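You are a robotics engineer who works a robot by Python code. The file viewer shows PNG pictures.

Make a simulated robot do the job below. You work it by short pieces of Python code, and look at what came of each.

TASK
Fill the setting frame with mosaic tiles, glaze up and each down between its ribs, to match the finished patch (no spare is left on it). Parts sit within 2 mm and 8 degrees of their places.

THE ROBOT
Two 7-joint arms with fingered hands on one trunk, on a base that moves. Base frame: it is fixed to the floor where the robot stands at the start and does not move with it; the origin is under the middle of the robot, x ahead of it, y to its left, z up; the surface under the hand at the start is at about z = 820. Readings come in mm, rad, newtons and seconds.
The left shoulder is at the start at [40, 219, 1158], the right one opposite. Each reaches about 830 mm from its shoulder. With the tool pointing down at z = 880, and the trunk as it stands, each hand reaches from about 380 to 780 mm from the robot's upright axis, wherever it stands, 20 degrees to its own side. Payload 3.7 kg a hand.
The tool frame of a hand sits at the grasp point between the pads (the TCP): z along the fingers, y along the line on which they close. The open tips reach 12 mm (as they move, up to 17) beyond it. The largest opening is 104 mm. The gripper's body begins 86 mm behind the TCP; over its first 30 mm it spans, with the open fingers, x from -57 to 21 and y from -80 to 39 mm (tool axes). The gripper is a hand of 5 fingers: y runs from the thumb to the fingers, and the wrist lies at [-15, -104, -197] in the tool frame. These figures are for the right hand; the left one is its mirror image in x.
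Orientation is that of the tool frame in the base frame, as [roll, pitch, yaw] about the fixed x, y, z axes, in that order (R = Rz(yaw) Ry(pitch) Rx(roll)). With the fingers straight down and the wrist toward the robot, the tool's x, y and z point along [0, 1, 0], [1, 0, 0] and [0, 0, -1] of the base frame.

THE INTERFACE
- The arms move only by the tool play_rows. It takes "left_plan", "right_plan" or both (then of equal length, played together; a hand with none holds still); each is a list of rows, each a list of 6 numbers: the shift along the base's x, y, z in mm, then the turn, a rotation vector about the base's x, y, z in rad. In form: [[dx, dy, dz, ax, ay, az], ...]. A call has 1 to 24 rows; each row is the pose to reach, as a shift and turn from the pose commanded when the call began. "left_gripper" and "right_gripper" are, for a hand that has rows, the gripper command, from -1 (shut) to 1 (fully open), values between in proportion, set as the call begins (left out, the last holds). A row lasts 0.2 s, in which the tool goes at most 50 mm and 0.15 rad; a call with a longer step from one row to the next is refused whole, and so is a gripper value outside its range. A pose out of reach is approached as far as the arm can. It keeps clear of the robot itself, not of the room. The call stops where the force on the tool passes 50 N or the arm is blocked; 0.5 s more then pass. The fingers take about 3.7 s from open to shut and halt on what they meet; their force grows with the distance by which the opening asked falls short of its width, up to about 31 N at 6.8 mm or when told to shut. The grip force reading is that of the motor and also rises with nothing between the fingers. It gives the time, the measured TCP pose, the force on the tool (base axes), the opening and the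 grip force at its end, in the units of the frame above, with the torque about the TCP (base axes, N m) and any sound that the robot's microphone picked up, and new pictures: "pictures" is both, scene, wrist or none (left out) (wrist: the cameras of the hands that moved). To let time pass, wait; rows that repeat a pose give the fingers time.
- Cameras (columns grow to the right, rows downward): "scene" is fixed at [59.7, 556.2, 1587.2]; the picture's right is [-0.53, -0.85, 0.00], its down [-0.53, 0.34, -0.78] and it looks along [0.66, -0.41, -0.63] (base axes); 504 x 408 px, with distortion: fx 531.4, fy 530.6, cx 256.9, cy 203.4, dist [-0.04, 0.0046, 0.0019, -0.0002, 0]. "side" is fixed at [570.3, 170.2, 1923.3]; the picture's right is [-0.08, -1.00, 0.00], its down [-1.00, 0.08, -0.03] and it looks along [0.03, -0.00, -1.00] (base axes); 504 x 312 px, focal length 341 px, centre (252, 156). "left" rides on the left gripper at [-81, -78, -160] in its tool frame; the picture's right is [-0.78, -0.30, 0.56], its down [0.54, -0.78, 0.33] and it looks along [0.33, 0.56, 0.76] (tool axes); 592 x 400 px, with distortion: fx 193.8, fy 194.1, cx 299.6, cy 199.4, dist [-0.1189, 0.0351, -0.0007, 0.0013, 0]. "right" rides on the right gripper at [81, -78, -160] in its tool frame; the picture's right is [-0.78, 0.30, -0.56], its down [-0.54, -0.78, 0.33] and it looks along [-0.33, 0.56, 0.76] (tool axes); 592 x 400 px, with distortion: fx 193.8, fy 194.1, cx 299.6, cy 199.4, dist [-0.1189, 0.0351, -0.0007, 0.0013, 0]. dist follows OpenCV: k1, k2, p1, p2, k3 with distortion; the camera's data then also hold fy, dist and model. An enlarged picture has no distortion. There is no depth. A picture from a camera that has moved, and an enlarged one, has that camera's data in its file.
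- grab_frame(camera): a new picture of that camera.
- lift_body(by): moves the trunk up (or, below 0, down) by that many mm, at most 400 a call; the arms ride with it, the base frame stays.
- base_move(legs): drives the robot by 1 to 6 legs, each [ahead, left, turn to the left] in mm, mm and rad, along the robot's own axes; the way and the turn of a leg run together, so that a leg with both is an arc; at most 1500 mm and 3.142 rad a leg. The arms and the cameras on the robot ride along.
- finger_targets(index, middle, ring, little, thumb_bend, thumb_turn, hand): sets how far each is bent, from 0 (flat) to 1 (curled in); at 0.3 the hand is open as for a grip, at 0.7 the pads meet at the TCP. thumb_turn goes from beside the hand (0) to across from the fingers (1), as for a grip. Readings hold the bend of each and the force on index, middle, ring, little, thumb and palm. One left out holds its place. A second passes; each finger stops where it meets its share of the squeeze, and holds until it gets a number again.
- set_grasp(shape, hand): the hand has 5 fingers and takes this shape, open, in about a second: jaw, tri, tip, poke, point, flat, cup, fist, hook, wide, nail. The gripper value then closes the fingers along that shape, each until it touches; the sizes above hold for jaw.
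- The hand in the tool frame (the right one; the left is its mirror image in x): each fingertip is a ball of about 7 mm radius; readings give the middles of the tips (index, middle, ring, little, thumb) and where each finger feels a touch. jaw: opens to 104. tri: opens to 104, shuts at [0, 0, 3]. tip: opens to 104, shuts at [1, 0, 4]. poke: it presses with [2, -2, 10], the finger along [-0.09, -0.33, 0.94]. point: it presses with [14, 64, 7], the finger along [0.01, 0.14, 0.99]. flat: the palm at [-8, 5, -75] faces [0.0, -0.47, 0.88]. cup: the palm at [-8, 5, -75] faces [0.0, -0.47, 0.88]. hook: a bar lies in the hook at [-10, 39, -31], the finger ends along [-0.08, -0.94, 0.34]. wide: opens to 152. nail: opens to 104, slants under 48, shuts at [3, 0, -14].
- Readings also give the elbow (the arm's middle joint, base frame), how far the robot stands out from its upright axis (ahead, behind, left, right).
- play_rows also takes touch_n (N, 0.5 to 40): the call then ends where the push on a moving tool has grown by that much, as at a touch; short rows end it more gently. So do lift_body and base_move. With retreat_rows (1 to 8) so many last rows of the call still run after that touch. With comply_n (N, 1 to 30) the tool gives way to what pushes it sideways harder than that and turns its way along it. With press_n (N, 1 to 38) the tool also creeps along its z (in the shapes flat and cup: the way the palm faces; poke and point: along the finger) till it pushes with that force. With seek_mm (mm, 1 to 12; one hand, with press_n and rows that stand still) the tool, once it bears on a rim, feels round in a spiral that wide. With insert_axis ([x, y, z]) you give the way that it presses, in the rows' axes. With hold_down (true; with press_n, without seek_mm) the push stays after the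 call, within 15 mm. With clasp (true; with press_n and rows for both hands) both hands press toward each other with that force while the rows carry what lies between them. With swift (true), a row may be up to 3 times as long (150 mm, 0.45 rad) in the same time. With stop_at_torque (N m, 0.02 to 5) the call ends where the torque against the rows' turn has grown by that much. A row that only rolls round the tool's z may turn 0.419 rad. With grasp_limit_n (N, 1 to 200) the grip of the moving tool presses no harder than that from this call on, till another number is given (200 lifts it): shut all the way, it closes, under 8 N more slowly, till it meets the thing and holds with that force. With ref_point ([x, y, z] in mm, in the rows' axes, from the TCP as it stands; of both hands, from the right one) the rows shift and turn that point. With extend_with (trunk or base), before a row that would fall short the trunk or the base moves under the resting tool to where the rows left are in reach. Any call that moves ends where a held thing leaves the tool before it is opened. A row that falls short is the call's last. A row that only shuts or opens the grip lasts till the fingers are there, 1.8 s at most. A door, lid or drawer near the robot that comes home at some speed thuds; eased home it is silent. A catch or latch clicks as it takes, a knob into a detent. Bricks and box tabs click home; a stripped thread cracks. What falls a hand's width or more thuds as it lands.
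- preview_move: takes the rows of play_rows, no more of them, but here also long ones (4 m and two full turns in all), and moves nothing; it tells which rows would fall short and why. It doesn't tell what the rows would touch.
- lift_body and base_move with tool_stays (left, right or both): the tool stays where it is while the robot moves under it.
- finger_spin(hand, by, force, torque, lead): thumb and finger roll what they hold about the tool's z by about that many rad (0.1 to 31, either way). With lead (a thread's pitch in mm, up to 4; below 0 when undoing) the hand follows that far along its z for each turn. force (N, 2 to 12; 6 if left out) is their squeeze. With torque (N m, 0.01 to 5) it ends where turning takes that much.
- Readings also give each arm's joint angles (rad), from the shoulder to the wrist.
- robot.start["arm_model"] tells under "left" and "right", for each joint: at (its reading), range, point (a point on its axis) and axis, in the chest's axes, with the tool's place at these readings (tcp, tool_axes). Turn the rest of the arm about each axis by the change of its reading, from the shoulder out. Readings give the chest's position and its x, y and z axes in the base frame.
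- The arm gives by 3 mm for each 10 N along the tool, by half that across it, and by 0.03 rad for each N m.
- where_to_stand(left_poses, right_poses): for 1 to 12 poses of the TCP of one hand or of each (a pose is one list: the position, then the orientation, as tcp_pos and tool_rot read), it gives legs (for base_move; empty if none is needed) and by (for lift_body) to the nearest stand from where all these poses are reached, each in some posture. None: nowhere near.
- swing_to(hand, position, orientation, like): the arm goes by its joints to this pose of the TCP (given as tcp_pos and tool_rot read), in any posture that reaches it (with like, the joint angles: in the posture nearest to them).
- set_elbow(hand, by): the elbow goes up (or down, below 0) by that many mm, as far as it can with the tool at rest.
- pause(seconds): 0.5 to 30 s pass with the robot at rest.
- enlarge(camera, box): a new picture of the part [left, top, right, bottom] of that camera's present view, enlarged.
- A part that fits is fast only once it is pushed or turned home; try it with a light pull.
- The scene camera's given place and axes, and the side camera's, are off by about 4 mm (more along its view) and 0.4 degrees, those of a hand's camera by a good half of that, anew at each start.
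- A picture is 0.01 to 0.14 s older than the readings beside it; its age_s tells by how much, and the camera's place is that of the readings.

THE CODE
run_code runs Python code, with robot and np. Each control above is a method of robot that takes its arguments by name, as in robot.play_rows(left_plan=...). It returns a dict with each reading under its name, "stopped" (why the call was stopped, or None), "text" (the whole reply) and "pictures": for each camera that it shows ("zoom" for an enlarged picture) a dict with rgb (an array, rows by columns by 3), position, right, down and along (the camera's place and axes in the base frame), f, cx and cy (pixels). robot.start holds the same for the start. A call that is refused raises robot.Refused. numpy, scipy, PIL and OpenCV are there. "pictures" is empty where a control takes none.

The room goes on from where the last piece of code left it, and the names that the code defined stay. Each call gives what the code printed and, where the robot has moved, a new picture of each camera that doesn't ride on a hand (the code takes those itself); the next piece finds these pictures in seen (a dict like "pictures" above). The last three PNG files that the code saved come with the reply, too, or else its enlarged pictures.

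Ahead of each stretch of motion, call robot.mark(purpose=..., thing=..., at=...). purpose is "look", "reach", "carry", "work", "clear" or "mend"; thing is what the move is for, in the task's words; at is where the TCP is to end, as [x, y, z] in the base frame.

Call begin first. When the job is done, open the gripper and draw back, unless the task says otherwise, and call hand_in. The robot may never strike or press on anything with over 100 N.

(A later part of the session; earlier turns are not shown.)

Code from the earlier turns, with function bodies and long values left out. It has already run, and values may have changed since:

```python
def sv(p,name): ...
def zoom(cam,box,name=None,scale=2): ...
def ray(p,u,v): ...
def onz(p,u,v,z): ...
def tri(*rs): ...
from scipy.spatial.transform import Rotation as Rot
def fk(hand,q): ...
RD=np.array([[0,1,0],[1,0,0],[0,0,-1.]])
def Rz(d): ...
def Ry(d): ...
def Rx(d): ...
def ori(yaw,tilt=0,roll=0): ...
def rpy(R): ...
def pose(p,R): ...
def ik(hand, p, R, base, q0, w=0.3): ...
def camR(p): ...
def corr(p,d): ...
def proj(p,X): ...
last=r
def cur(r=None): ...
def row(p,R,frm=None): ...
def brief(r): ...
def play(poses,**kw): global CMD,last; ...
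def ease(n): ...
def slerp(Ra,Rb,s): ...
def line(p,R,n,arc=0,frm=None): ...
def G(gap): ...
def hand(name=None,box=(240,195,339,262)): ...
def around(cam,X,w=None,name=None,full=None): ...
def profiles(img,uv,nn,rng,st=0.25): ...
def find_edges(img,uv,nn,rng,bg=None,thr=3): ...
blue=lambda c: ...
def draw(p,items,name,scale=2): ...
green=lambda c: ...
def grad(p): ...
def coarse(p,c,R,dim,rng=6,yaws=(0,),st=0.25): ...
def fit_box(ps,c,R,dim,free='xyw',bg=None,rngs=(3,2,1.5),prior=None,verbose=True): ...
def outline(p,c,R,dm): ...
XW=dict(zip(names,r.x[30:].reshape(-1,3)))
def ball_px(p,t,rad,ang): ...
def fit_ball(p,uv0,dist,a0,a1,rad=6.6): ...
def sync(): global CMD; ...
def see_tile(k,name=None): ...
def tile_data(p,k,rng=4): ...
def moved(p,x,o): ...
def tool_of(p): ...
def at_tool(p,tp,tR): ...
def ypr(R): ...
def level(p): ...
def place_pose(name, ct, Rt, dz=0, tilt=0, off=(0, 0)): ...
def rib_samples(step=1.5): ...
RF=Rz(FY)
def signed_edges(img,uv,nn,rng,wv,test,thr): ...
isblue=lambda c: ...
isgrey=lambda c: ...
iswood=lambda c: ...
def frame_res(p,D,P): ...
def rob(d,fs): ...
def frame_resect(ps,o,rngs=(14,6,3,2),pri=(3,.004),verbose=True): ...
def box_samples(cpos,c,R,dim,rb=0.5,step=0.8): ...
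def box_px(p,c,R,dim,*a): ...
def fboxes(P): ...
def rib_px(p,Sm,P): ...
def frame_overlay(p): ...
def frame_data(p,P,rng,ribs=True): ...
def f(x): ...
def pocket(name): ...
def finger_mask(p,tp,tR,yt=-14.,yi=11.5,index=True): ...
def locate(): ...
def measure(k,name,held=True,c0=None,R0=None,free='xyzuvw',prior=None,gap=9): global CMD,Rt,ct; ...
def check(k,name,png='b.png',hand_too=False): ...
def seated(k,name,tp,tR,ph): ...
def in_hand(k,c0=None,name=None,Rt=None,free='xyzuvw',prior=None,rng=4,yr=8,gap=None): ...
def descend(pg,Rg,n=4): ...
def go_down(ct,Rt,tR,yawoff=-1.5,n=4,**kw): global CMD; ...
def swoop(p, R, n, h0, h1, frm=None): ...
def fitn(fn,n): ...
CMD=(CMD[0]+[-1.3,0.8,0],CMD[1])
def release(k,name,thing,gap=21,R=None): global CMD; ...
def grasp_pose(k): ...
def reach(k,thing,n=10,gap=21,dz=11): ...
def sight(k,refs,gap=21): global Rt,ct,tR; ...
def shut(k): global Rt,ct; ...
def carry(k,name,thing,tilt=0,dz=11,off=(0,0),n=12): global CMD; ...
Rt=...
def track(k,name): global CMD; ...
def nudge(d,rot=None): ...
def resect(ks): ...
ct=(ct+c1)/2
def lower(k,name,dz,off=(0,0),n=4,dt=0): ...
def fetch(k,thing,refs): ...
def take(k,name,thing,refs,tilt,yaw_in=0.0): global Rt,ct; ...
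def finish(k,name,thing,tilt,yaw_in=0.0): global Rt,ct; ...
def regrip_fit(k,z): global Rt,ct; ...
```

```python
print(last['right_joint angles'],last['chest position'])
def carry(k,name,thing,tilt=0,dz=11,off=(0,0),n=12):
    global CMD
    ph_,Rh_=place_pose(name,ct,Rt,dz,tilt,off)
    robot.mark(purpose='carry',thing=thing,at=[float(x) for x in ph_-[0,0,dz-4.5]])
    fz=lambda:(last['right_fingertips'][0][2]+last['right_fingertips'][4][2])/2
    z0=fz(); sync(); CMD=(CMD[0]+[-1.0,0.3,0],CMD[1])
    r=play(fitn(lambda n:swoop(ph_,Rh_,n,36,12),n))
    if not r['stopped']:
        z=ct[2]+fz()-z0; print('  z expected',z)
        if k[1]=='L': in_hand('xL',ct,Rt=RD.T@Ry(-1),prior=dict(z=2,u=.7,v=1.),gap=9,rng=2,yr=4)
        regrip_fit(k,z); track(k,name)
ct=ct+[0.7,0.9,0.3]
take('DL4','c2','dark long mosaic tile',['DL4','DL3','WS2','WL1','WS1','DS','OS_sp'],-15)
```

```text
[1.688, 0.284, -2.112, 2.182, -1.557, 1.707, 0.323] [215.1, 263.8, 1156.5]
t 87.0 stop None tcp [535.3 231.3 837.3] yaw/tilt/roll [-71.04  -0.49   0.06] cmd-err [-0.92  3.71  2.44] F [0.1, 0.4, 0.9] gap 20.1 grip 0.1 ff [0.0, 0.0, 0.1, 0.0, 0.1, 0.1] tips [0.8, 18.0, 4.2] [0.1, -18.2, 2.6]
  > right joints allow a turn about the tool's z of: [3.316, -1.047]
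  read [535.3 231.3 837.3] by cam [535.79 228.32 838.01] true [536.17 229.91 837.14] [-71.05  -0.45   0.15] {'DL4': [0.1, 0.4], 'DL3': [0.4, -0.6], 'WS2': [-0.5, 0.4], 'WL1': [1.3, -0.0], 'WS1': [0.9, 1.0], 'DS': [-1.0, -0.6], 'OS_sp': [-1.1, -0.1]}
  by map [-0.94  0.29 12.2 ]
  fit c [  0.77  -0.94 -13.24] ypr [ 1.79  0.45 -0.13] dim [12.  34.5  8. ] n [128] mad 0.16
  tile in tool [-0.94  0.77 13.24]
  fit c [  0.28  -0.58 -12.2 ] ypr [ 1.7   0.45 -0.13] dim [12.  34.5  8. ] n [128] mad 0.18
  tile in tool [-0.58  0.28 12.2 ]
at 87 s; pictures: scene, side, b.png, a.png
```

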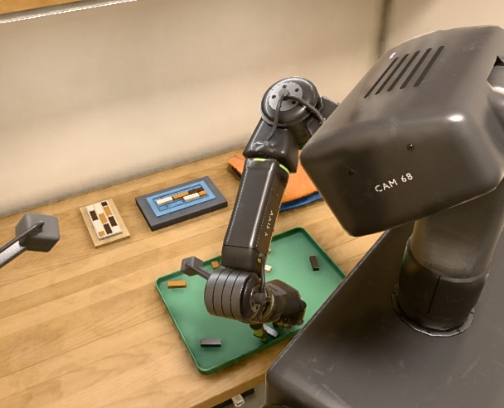

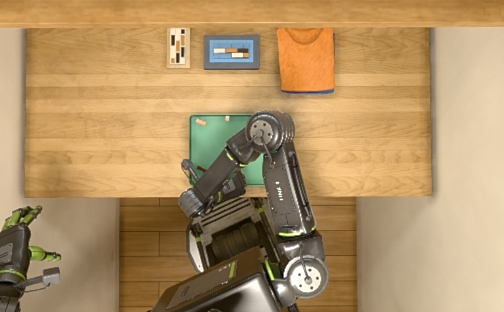

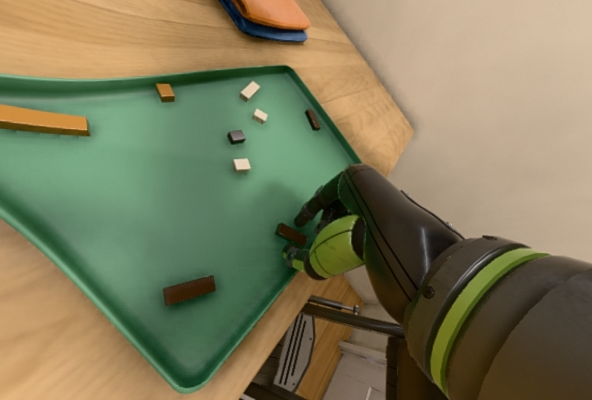

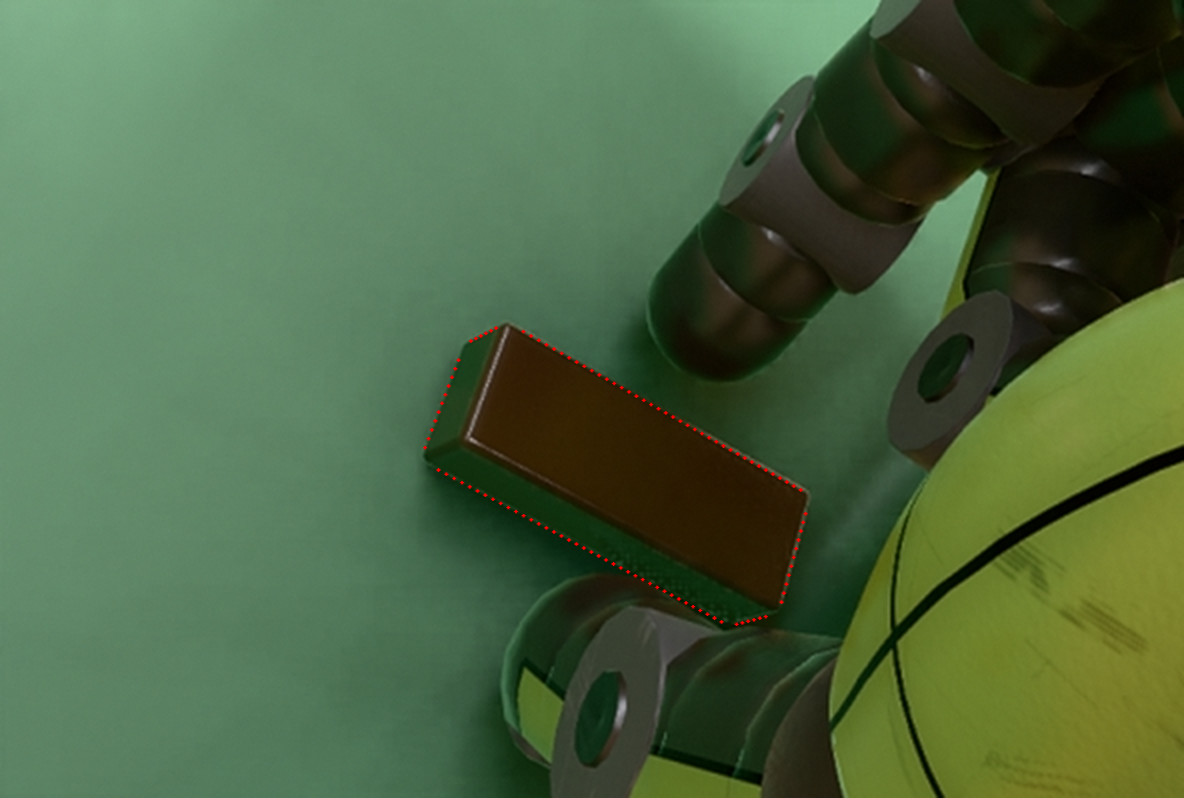

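```python
def shut(k):
    global ct,Rt
    dz=ct[2]-11.3 if ct[2]>11.85 else 0
    p0,Ra=CMD
    r=play([(p0-[0,0,dz],Ra)]*(6 if dz else 1),right_gripper=-1,grasp_limit_n=3)
    z=ct[2]-dz
    if dz:
        tp,tR_=resect([x for x in REFS if x!=k]); z=(tR_.T@(XW[k]-[0,0,4]-tp))[2]+1.15; print('  z now',z)
    ct,Rt=in_hand('x'+k[1],[ct[0],-1.0,z],name='c.png',Rt=Rt,free='xyw',gap=9,rng=2.5,yr=5)
    return z<12.15 and min(r['right_finger forces'][0],r['right_finger forces'][4])>1.2 and r['right_finger_gap']>2
REFS=['DL3','WS2','WL1','WS1','DS','OS_sp','DL1']
finish('DL4','c2','dark long mosaic tile',-15)
```

```text
t 88.9 stop None tcp [534.8 232.  836.9] yaw/tilt/roll [-71.04  -0.49   0.06] cmd-err [-1.42  4.41  2.94] F [0.8, 0.9, 2.1] gap 5.2 grip 2.9 ff [3.8, 0.0, 0.0, 0.0, 4.7, 0.0] tips [0.7, 10.0, 3.8] [0.1, -13.2, 3.6]
  > right_mean force: [-0.15, 0.21, 1.66]
  > right_touch: [[1.3, 4.8, 4.1], -, -, -, [-0.1, -7.5, 6.3]]
  > right joints allow a turn about the tool's z of: [3.316, -1.047]
  read [534.8 232.  836.9] by cam [536.5  230.88 836.44] true [536.1  230.32 836.31] [-71.01  -0.38   0.16] {'DL3': [0.3, -0.1], 'WS2': [-0.1, 0.3], 'WL1': [0.5, 1.3], 'WS1': [1.3, 0.5], 'DS': [-0.5, -0.8], 'OS_sp': [-0.7, 0.0], 'DL1': [-0.5, -1.8]}
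  z now 11.376614793112067
  fit c [ -1.37  -0.5  -11.38] ypr [ 1.66  0.45 -0.13] dim [12.  34.5  8. ] n [88] mad 0.16
  tile in tool [-0.5  -1.37 11.38]
t 92.8 stop None tcp [923.3 220.9 864.9] yaw/tilt/roll [ -4.3  -15.16   0.06] cmd-err [ 2.12 -2.93 -2.04] F [-1.4, -0.3, -0.1] gap 5.2 grip 2.4 ff [4.0, 0.0, 0.0, 0.0, 3.3, 0.0] tips [0.7, 10.0, 3.8] [0.1, -13.2, 3.6]
  > right_touch: [[0.7, 4.8, 5.0], -, -, -, [0.4, -6.5, 5.1]]
  > right joints allow a turn about the tool's z of: [1.571, -0.873]
  z expected 11.376614793112068
  fit c [  0.65  -1.74 -15.55] ypr [ 3.11 -1.67 -0.1 ] dim [12.  34.5  8. ] n [82] mad 0.23
  tile in tool [-1.74  0.65 15.55]
  fit c [ -1.46  -0.25 -11.38] ypr [ 3.18 -1.55 -0.23] dim [12.  34.5  8. ] n [84] mad 0.26
  tile in tool [-0.25 -1.46 11.38]
  frame resect [-3.08 -0.39 -0.57] [ 0.13 -0.06  0.11] [[48, 111, 93], [27, 13, 86]] mad 0.11
  tool [921.94 221.26 864.71] [ -4.39 -15.09   0.13] | tile vs pocket [-1.02 -2.23  9.75] ypr [  3.32 -16.63  -0.96]
  bottom corners [[5.0, 15.3, 11.4], [6.8, -19.1, 11.9], [-6.5, 14.7, 7.9], [-4.7, -19.8, 8.5]]
at 93 s; pictures: scene, side, c.png, a.png, b.png
```

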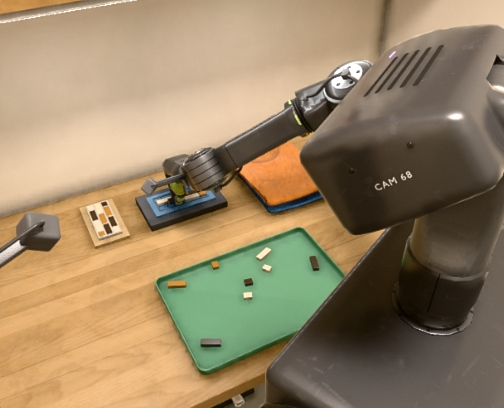

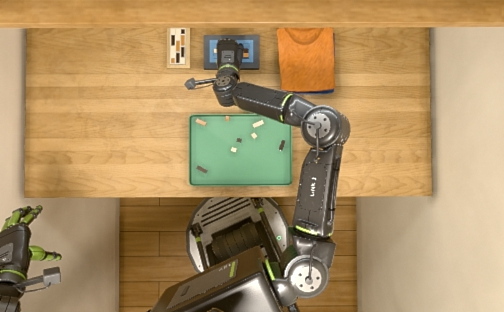

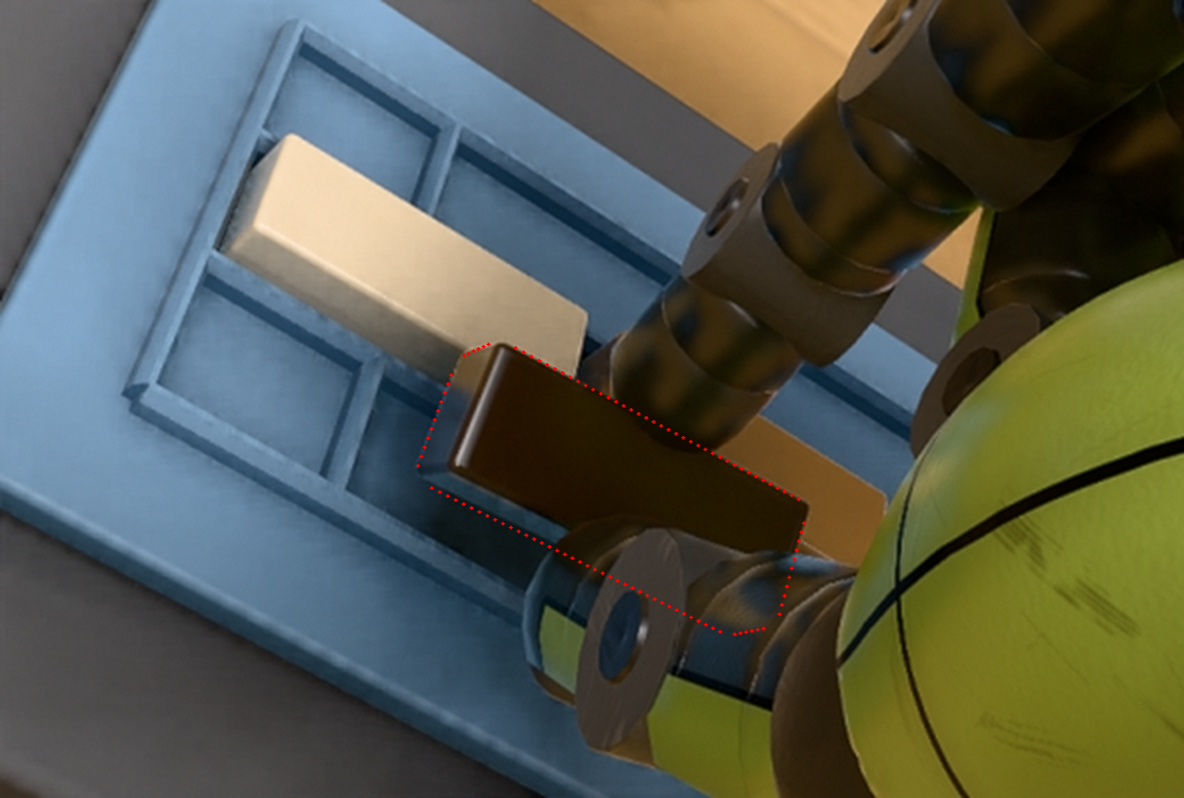

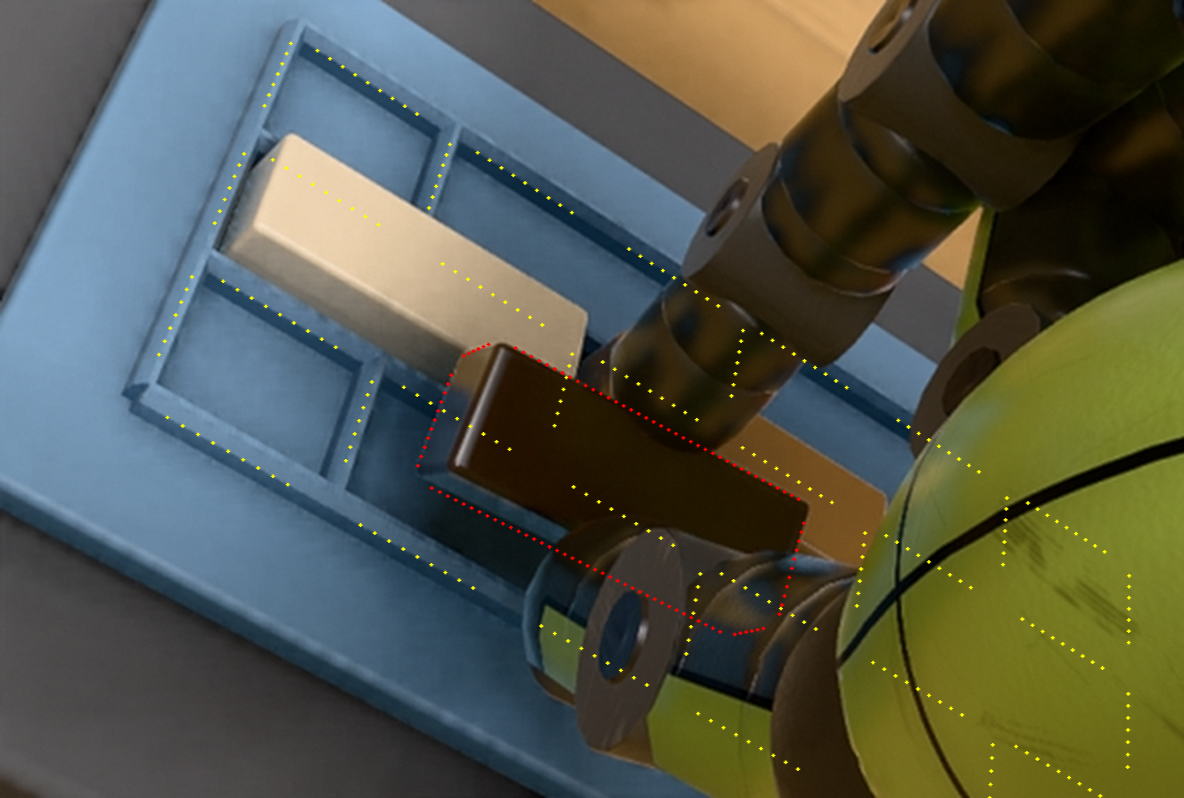

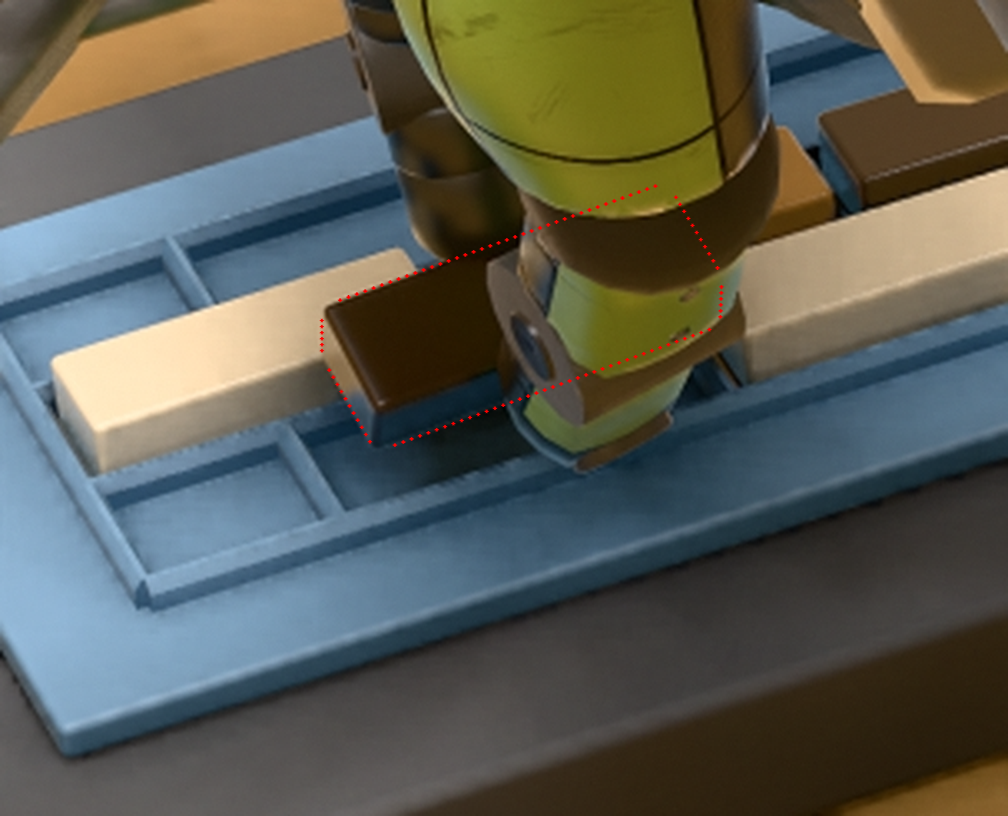

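```python
ct,Rt=in_hand('xL',ct,name='c.png',Rt=RD.T@Rz(3)@Ry(-4.5),free='xyuvw',prior=dict(u=1.,v=3.),gap=9,rng=1.0,yr=1)
def set_down(k,name,dz=4.8,y=0,edge=6.7,dt=0):
    e=Rot.from_matrix(RF.T@CMD[1]@Rt).as_euler('ZYX',degrees=True); ph=np.radians(abs(e[1]+dt)); s=np.sign(e[1])
    x=s*(edge-(6*np.cos(ph)-4*np.sin(ph))); print('  aim x',x)
    return lower(k,name,dz,off=(x,y),dt=dt)-[x,0,0]
d=set_down('xL','c2'); print(d)
```

```text
fit c [ -1.27  -0.12 -11.38] ypr [ 3.44 -8.88  0.34] dim [12.  34.5  8. ] n [86] mad 0.13
  tile in tool [-0.12 -1.27 11.38]
  aim x -2.8402525847708917
  move [-1.99  2.15 -5.  ]
t 93.9 stop None tcp [921.6 224.1 861.6] yaw/tilt/roll [ -7.88 -14.7    0.18] cmd-err [1.48 0.55 1.89] F [0.3, 0.4, -0.3] gap 5.2 grip 2.9 ff [4.0, 0.1, 0.0, 0.1, 3.4, 0.0] tips [0.7, 10.0, 3.8] [0.1, -13.2, 3.6]
  > right_touch: [[1.5, 4.8, 4.6], -, -, -, [-0.1, -7.4, 5.8]]
  > right joints allow a turn about the tool's z of: [1.571, -0.873]
  frame resect [-3.45 -0.21  1.66] [0.04 0.04 0.11] [[45, 113, 79], [24, 10, 77]] mad 0.11
  tool [919.67 224.47 861.74] [ -8.   -14.67   0.26] | tile vs pocket [-3.44  0.84  6.82] ypr [  0.06 -23.53  -0.34]
  bottom corners [[3.7, 18.1, 9.5], [3.6, -16.4, 9.6], [-7.3, 18.1, 4.7], [-7.4, -16.4, 4.9]]
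[-0.6   0.84  6.82]
at 94 s; pictures: scene, side, c.png, a.png, b.png
```

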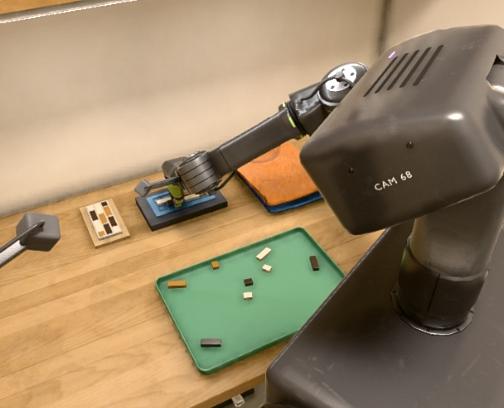

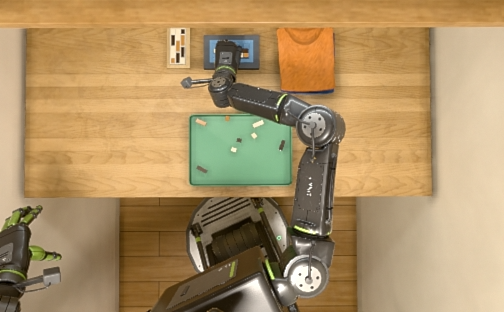

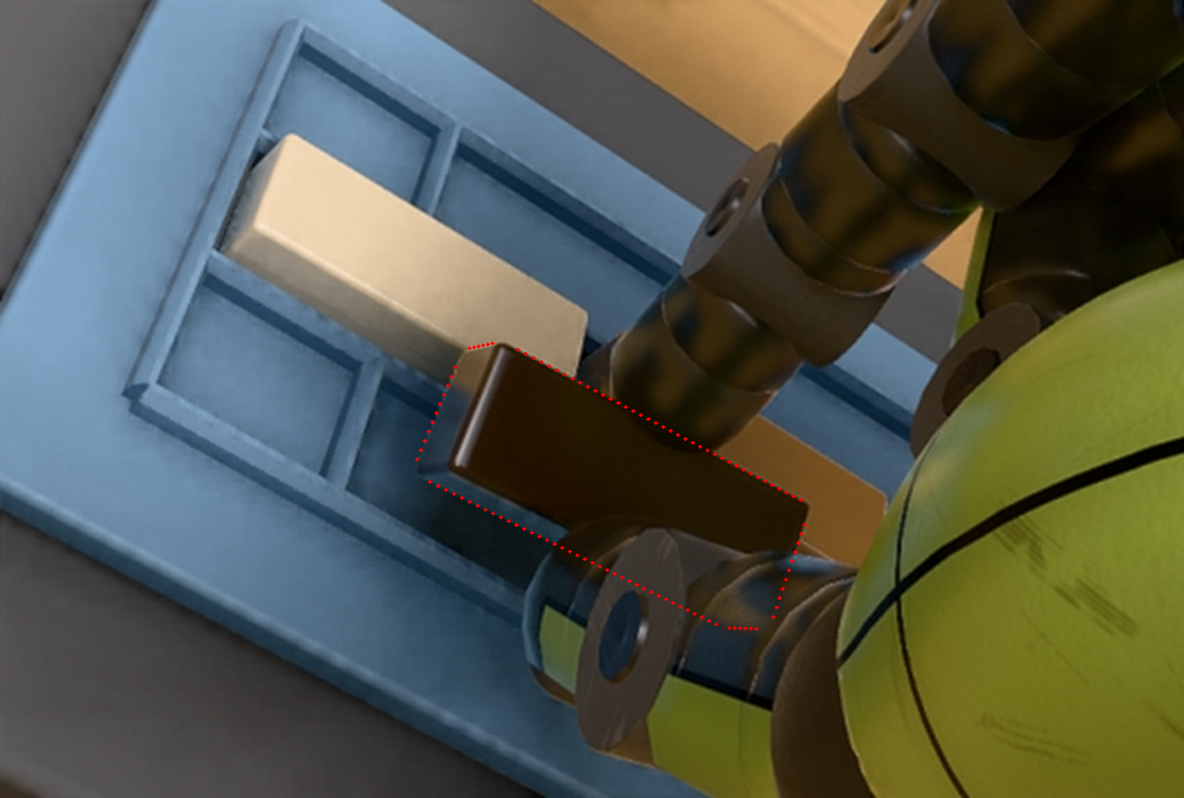

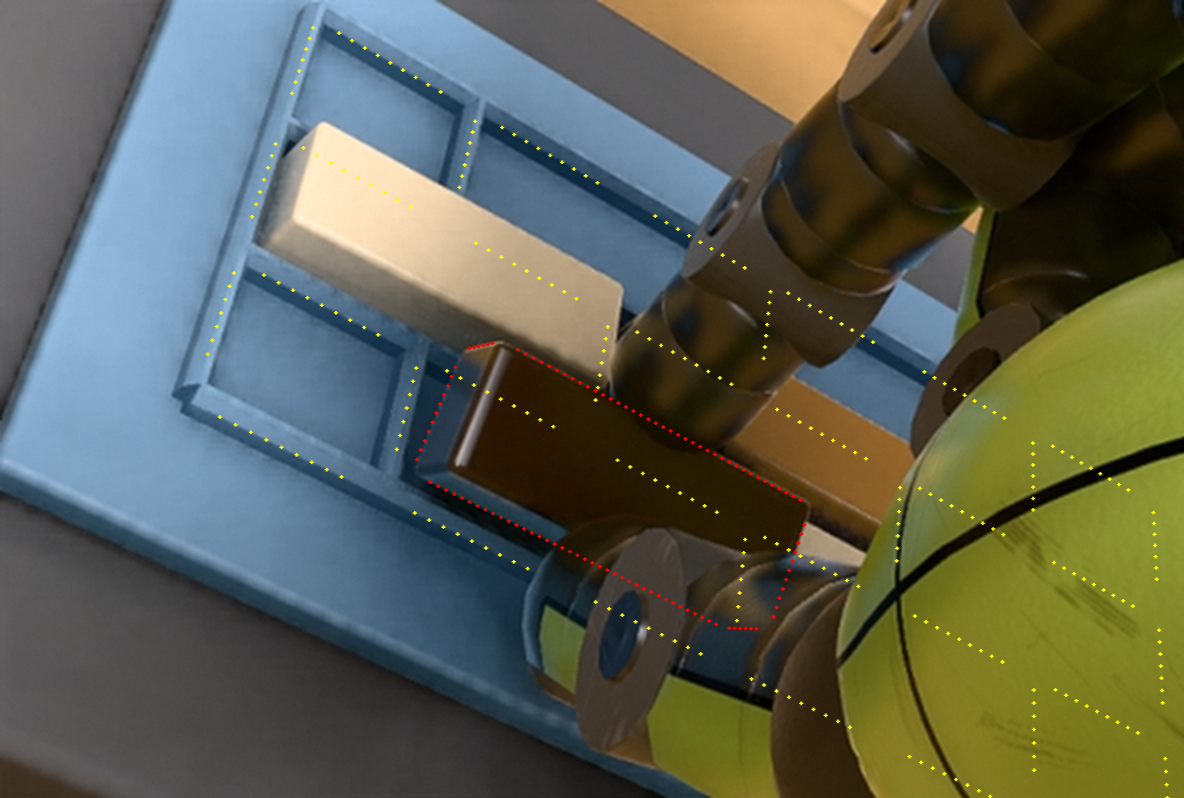

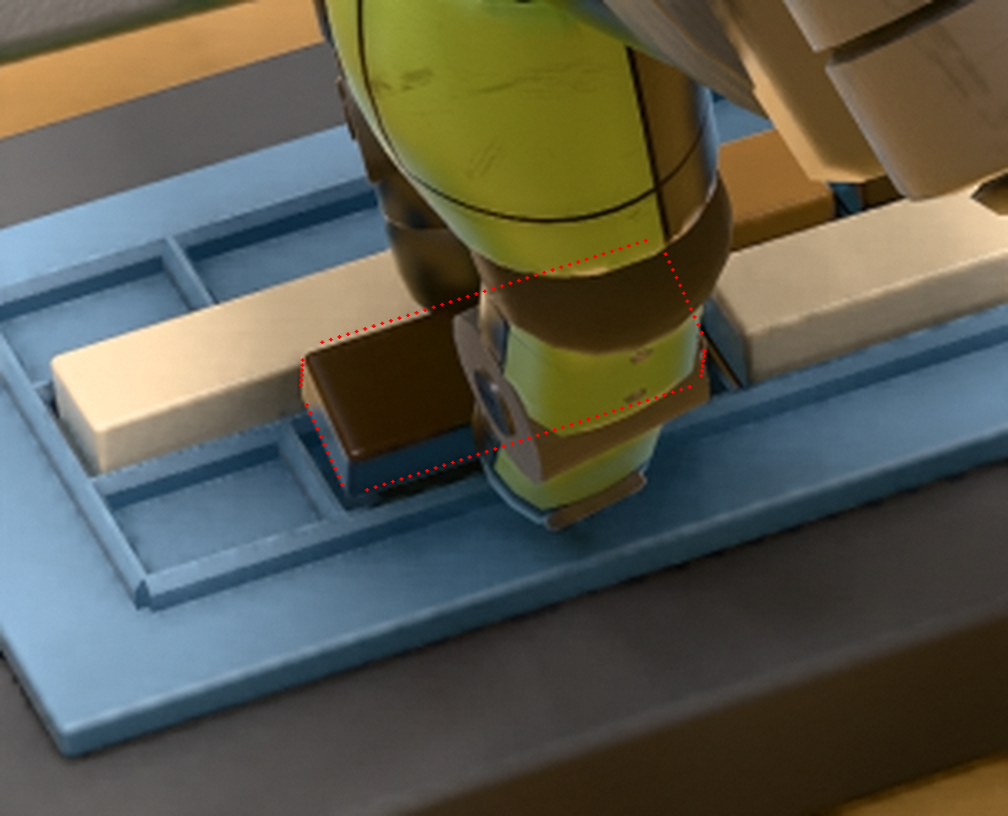

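```python
nudge([0.8,-0.7,-1.9]); d=track('xL','c2')
if abs(d[1])<0.72 and -3.15<d[0]<-2.0 and d[2]<5.7:
    release('DL4','c2','dark long mosaic tile',R=ori(-10,-8))
```

```text
t 94.6 stop None tcp [921.6 222.9 860. ] yaw/tilt/roll [ -7.88 -14.7    0.18] cmd-err [ 1.18 -0.81  0.16] F [-0.4, 0.1, -0.2] gap 5.2 grip 3.3 ff [4.1, 0.0, 0.0, 0.0, 3.4, 0.0] tips [0.7, 10.0, 3.8] [0.1, -13.2, 3.6]
  > right_touch: [[1.0, 5.0, 4.8], -, -, -, [0.4, -7.5, 5.8]]
  > right joints allow a turn about the tool's z of: [1.571, -0.873]
  frame resect [-2.66  1.31  1.35] [ 0.12 -0.01  0.07] [[45, 114, 81], [22, 10, 76]] mad 0.12
  tool [920.56 223.73 859.84] [ -7.94 -14.66   0.21] | tile vs pocket [-2.49  0.17  4.92] ypr [  0.13 -23.52  -0.4 ]
  bottom corners [[4.6, 17.4, 7.5], [4.6, -17.1, 7.8], [-6.4, 17.4, 2.7], [-6.4, -17.1, 3.0]]
t 96.7 stop None tcp [921.7 221.8 878.8] yaw/tilt/roll [-9.34 -9.83  0.06] cmd-err [ 1.14 -1.93 -1.04] F [0.7, -0.6, -0.3] gap 19.4 grip 0.0 ff [0.0, 0.0, 0.0, 0.1, 0.0, 0.1] tips [0.3, 18.1, 4.1] [0.0, -19.4, 2.8]
  > right joints allow a turn about the tool's z of: [1.396, -0.698]
  frame resect [-2.92  1.25  0.05] [0.16 0.03 0.11] [[46, 116, 97], [34, 15, 92]] mad 0.15
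  lift err [ 0.19 -0.71 -0.45]
  seated? c2 [ 0.23 -0.42 -0.1 ] ypr [-0.3   2.06 -0.33]
at 97 s; pictures: scene, side, b.png, c.png, a.png
```

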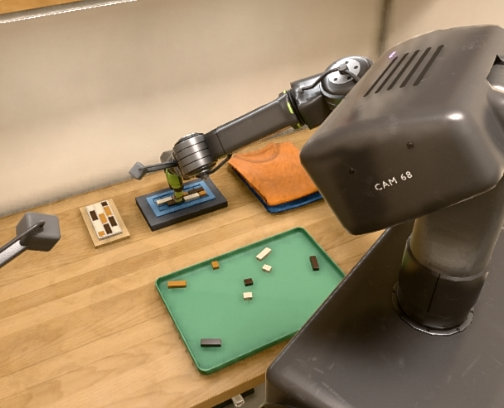

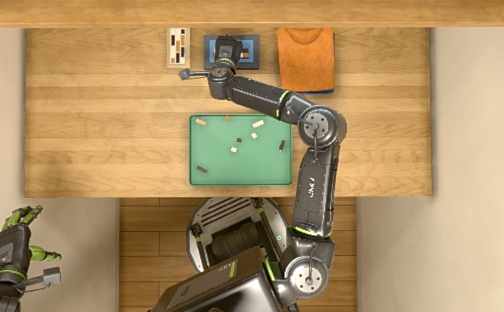

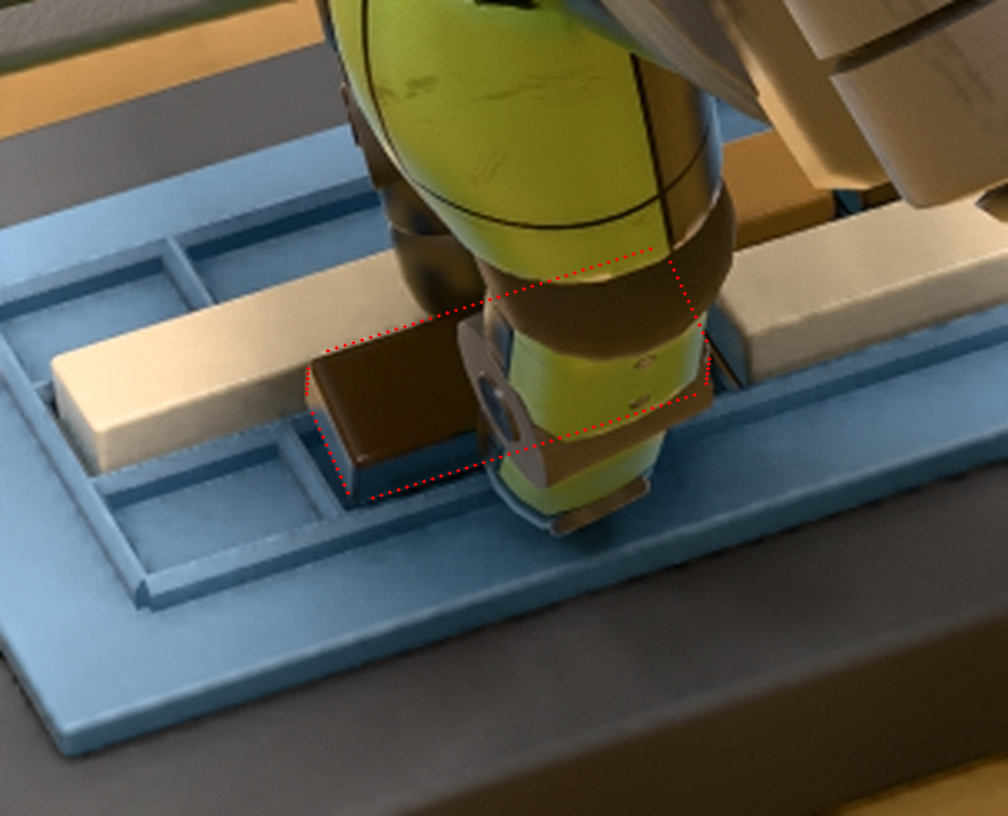

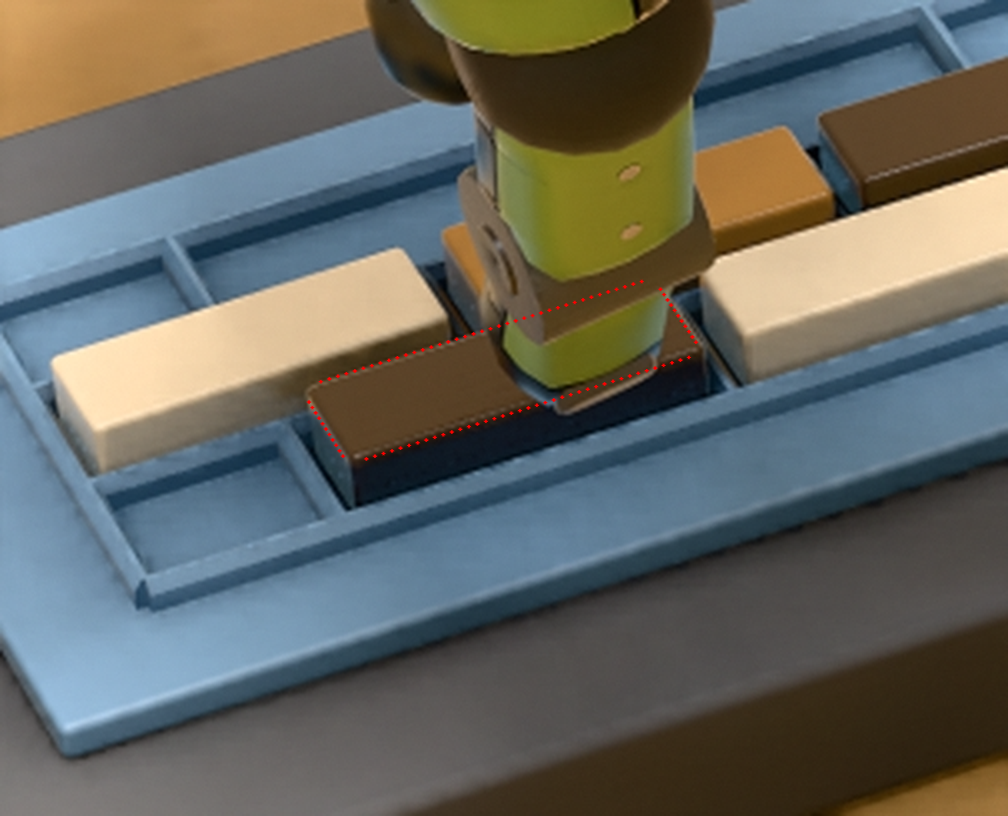

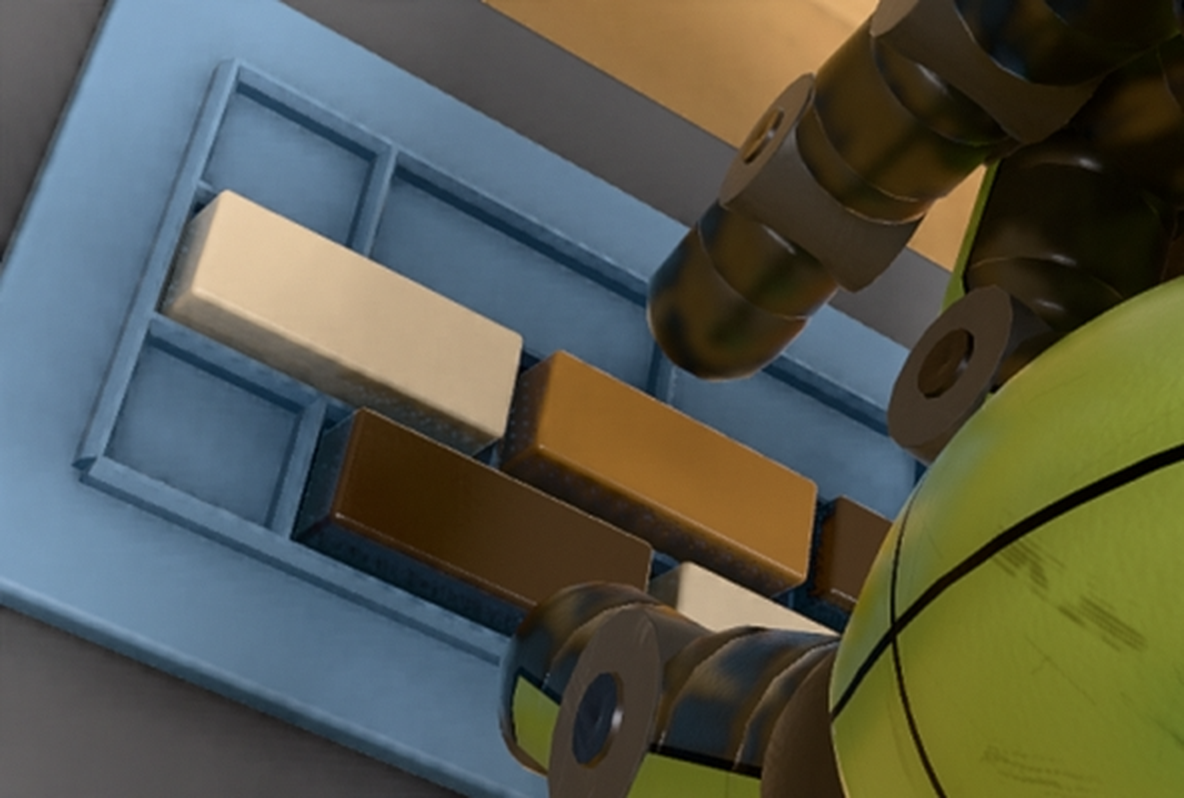

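```python
REFS=['DL3','WS2','WL1','WS1','DS','OS_sp','DL1','OL1']
c1=fetch('WS1','white short mosaic tile',REFS)
if c1 is not None and np.linalg.norm(ct[:2])<6:
    take('WS1','c1','white short mosaic tile',REFS,-15,yaw_in=1.0)
```

```text
t 99.2 stop None tcp [664.1 151.6 848. ] yaw/tilt/roll [-61.58  -0.44   0.06] cmd-err [-0.43  0.03  0.63] F [0.0, 0.0, 0.1] gap 19.4 grip 0.1 ff [0.1, 0.0, 0.0, 0.0, 0.0, 0.0] tips [0.3, 18.1, 4.1] [0.0, -19.4, 2.8]
  > right joints allow a turn about the tool's z of: [3.84, -1.92]
  read [664.1 151.6 848. ] by cam [667.   151.26 846.63] true [664.73 151.94 849.3 ] [-61.69  -0.46   0.28] {'WS2': [-0.0, 0.2], 'WL1': [1.6, 0.8], 'WS1': [0.1, 1.3], 'DS': [0.1, -0.3], 'OS_sp': [-0.6, -2.5], 'DL1': [-11.3, -25.1]}
  by map [-1.31 -0.15 24.47]
  fit c [ -0.3   -0.7  -23.65] ypr [ 2.25  0.47 -0.27] dim [12.  15.5  8. ] n [74] mad 0.04
  tile in tool [-0.7  -0.3  23.65]
  fit c [  0.07  -1.04 -24.47] ypr [ 2.27  0.47 -0.27] dim [12.  15.5  8. ] n [74] mad 0.12
  tile in tool [-1.04  0.07 24.47]
t 100.3 stop None tcp [665.6 150.6 836.6] yaw/tilt/roll [-60.89  -0.09  -0.11] cmd-err [1.56 0.18 1.57] F [-0.3, 0.8, 4.4] gap 19.3 grip 0.1 ff [1.3, 0.0, 0.1, 0.0, 3.0, 0.0] tips [0.3, 18.1, 4.1] [-1.0, -18.9, 2.4]
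  > right_touch: [[2.8, 20.1, 13.1], -, -, -, [2.1, -22.9, 13.1]]
  > right joints allow a turn about the tool's z of: [4.014, -1.92]
  read [665.6 150.6 836.6] by cam [666.36 150.38 836.07] true [665.93 150.07 836.18] [-61.02   0.03  -0.03] {'WS2': [0.1, -0.1], 'WL1': [0.6, 0.6], 'WS1': [0.8, 0.8], 'DS': [0.1, -1.1], 'OS_sp': [-0.9, 0.0], 'DL1': [-4.7, -19.4]}
  by map [-1.34 -2.17 11.36]
  fit c [ -2.39  -0.91 -10.81] ypr [ 1.71 -0.04  0.03] dim [12.  15.5  8. ] n [72] mad 0.06
  tile in tool [-0.91 -2.39 10.81]
  fit c [ -2.13  -1.16 -11.36] ypr [ 1.8  -0.04  0.03] dim [12.  15.5  8. ] n [72] mad 0.11
  tile in tool [-1.16 -2.13 11.36]
t 101.6 stop None tcp [667.2 150.1 836.7] yaw/tilt/roll [-61.01  -0.32  -0.  ] cmd-err [ 3.16 -0.32  1.67] F [-0.3, -1.7, 5.2] gap 6.5 grip 3.2 ff [7.2, 0.0, 0.1, 0.0, 3.4, 0.1] tips [1.0, 11.4, 3.7] [-0.1, -11.7, 3.0]
  > right_mean force: [0.36, -1.44, 5.04]
  > right_touch: [[1.7, 8.6, 9.4], -, -, -, [0.7, -6.8, 5.0]]
  > right joints allow a turn about the tool's z of: [4.014, -1.92]
  fit c [ -0.39  -1.05 -11.17] ypr [ 1.25 -0.04  0.03] dim [12.  15.5  8. ] n [42] mad 0.14
  tile in tool [-1.05 -0.39 11.17]
t 104.6 stop None tcp [923.2 253.5 864.8] yaw/tilt/roll [ -5.09 -15.1   -0.  ] cmd-err [ 0.66  0.64 -1.69] F [0.2, -0.2, -0.2] gap 3.5 grip 2.7 ff [3.3, 0.1, 0.0, 0.0, 3.1, 0.1] tips [0.7, 11.3, 5.6] [-0.6, -12.0, 4.4]
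  > right_touch: [[1.2, 5.5, 5.4], -, -, -, [0.9, -5.5, 5.6]]
  > right joints allow a turn about the tool's z of: [1.396, -0.873]
  z expected 12.82310057190975
  fit c [  0.29  -1.31 -12.82] ypr [-0.54 -1.15  0.  ] dim [12.  15.5  8. ] n [40] mad 0.08
  tile in tool [-1.31  0.29 12.82]
  frame resect [-2.47  1.03  0.37] [-0.14  0.05  0.08] [[40, 95, 45], [22, 35, 28]] mad 0.07
  tool [920.84 254.14 865.17] [ -5.19 -15.1   -0.11] | tile vs pocket [-2.59  0.81  9.27] ypr [ -1.36 -16.25   0.04]
  bottom corners [[4.5, 8.4, 11.1], [4.1, -7.1, 11.1], [-7.0, 8.7, 7.8], [-7.4, -6.8, 7.7]]
at 105 s; pictures: scene, side, c.png, a.png, b.png
```

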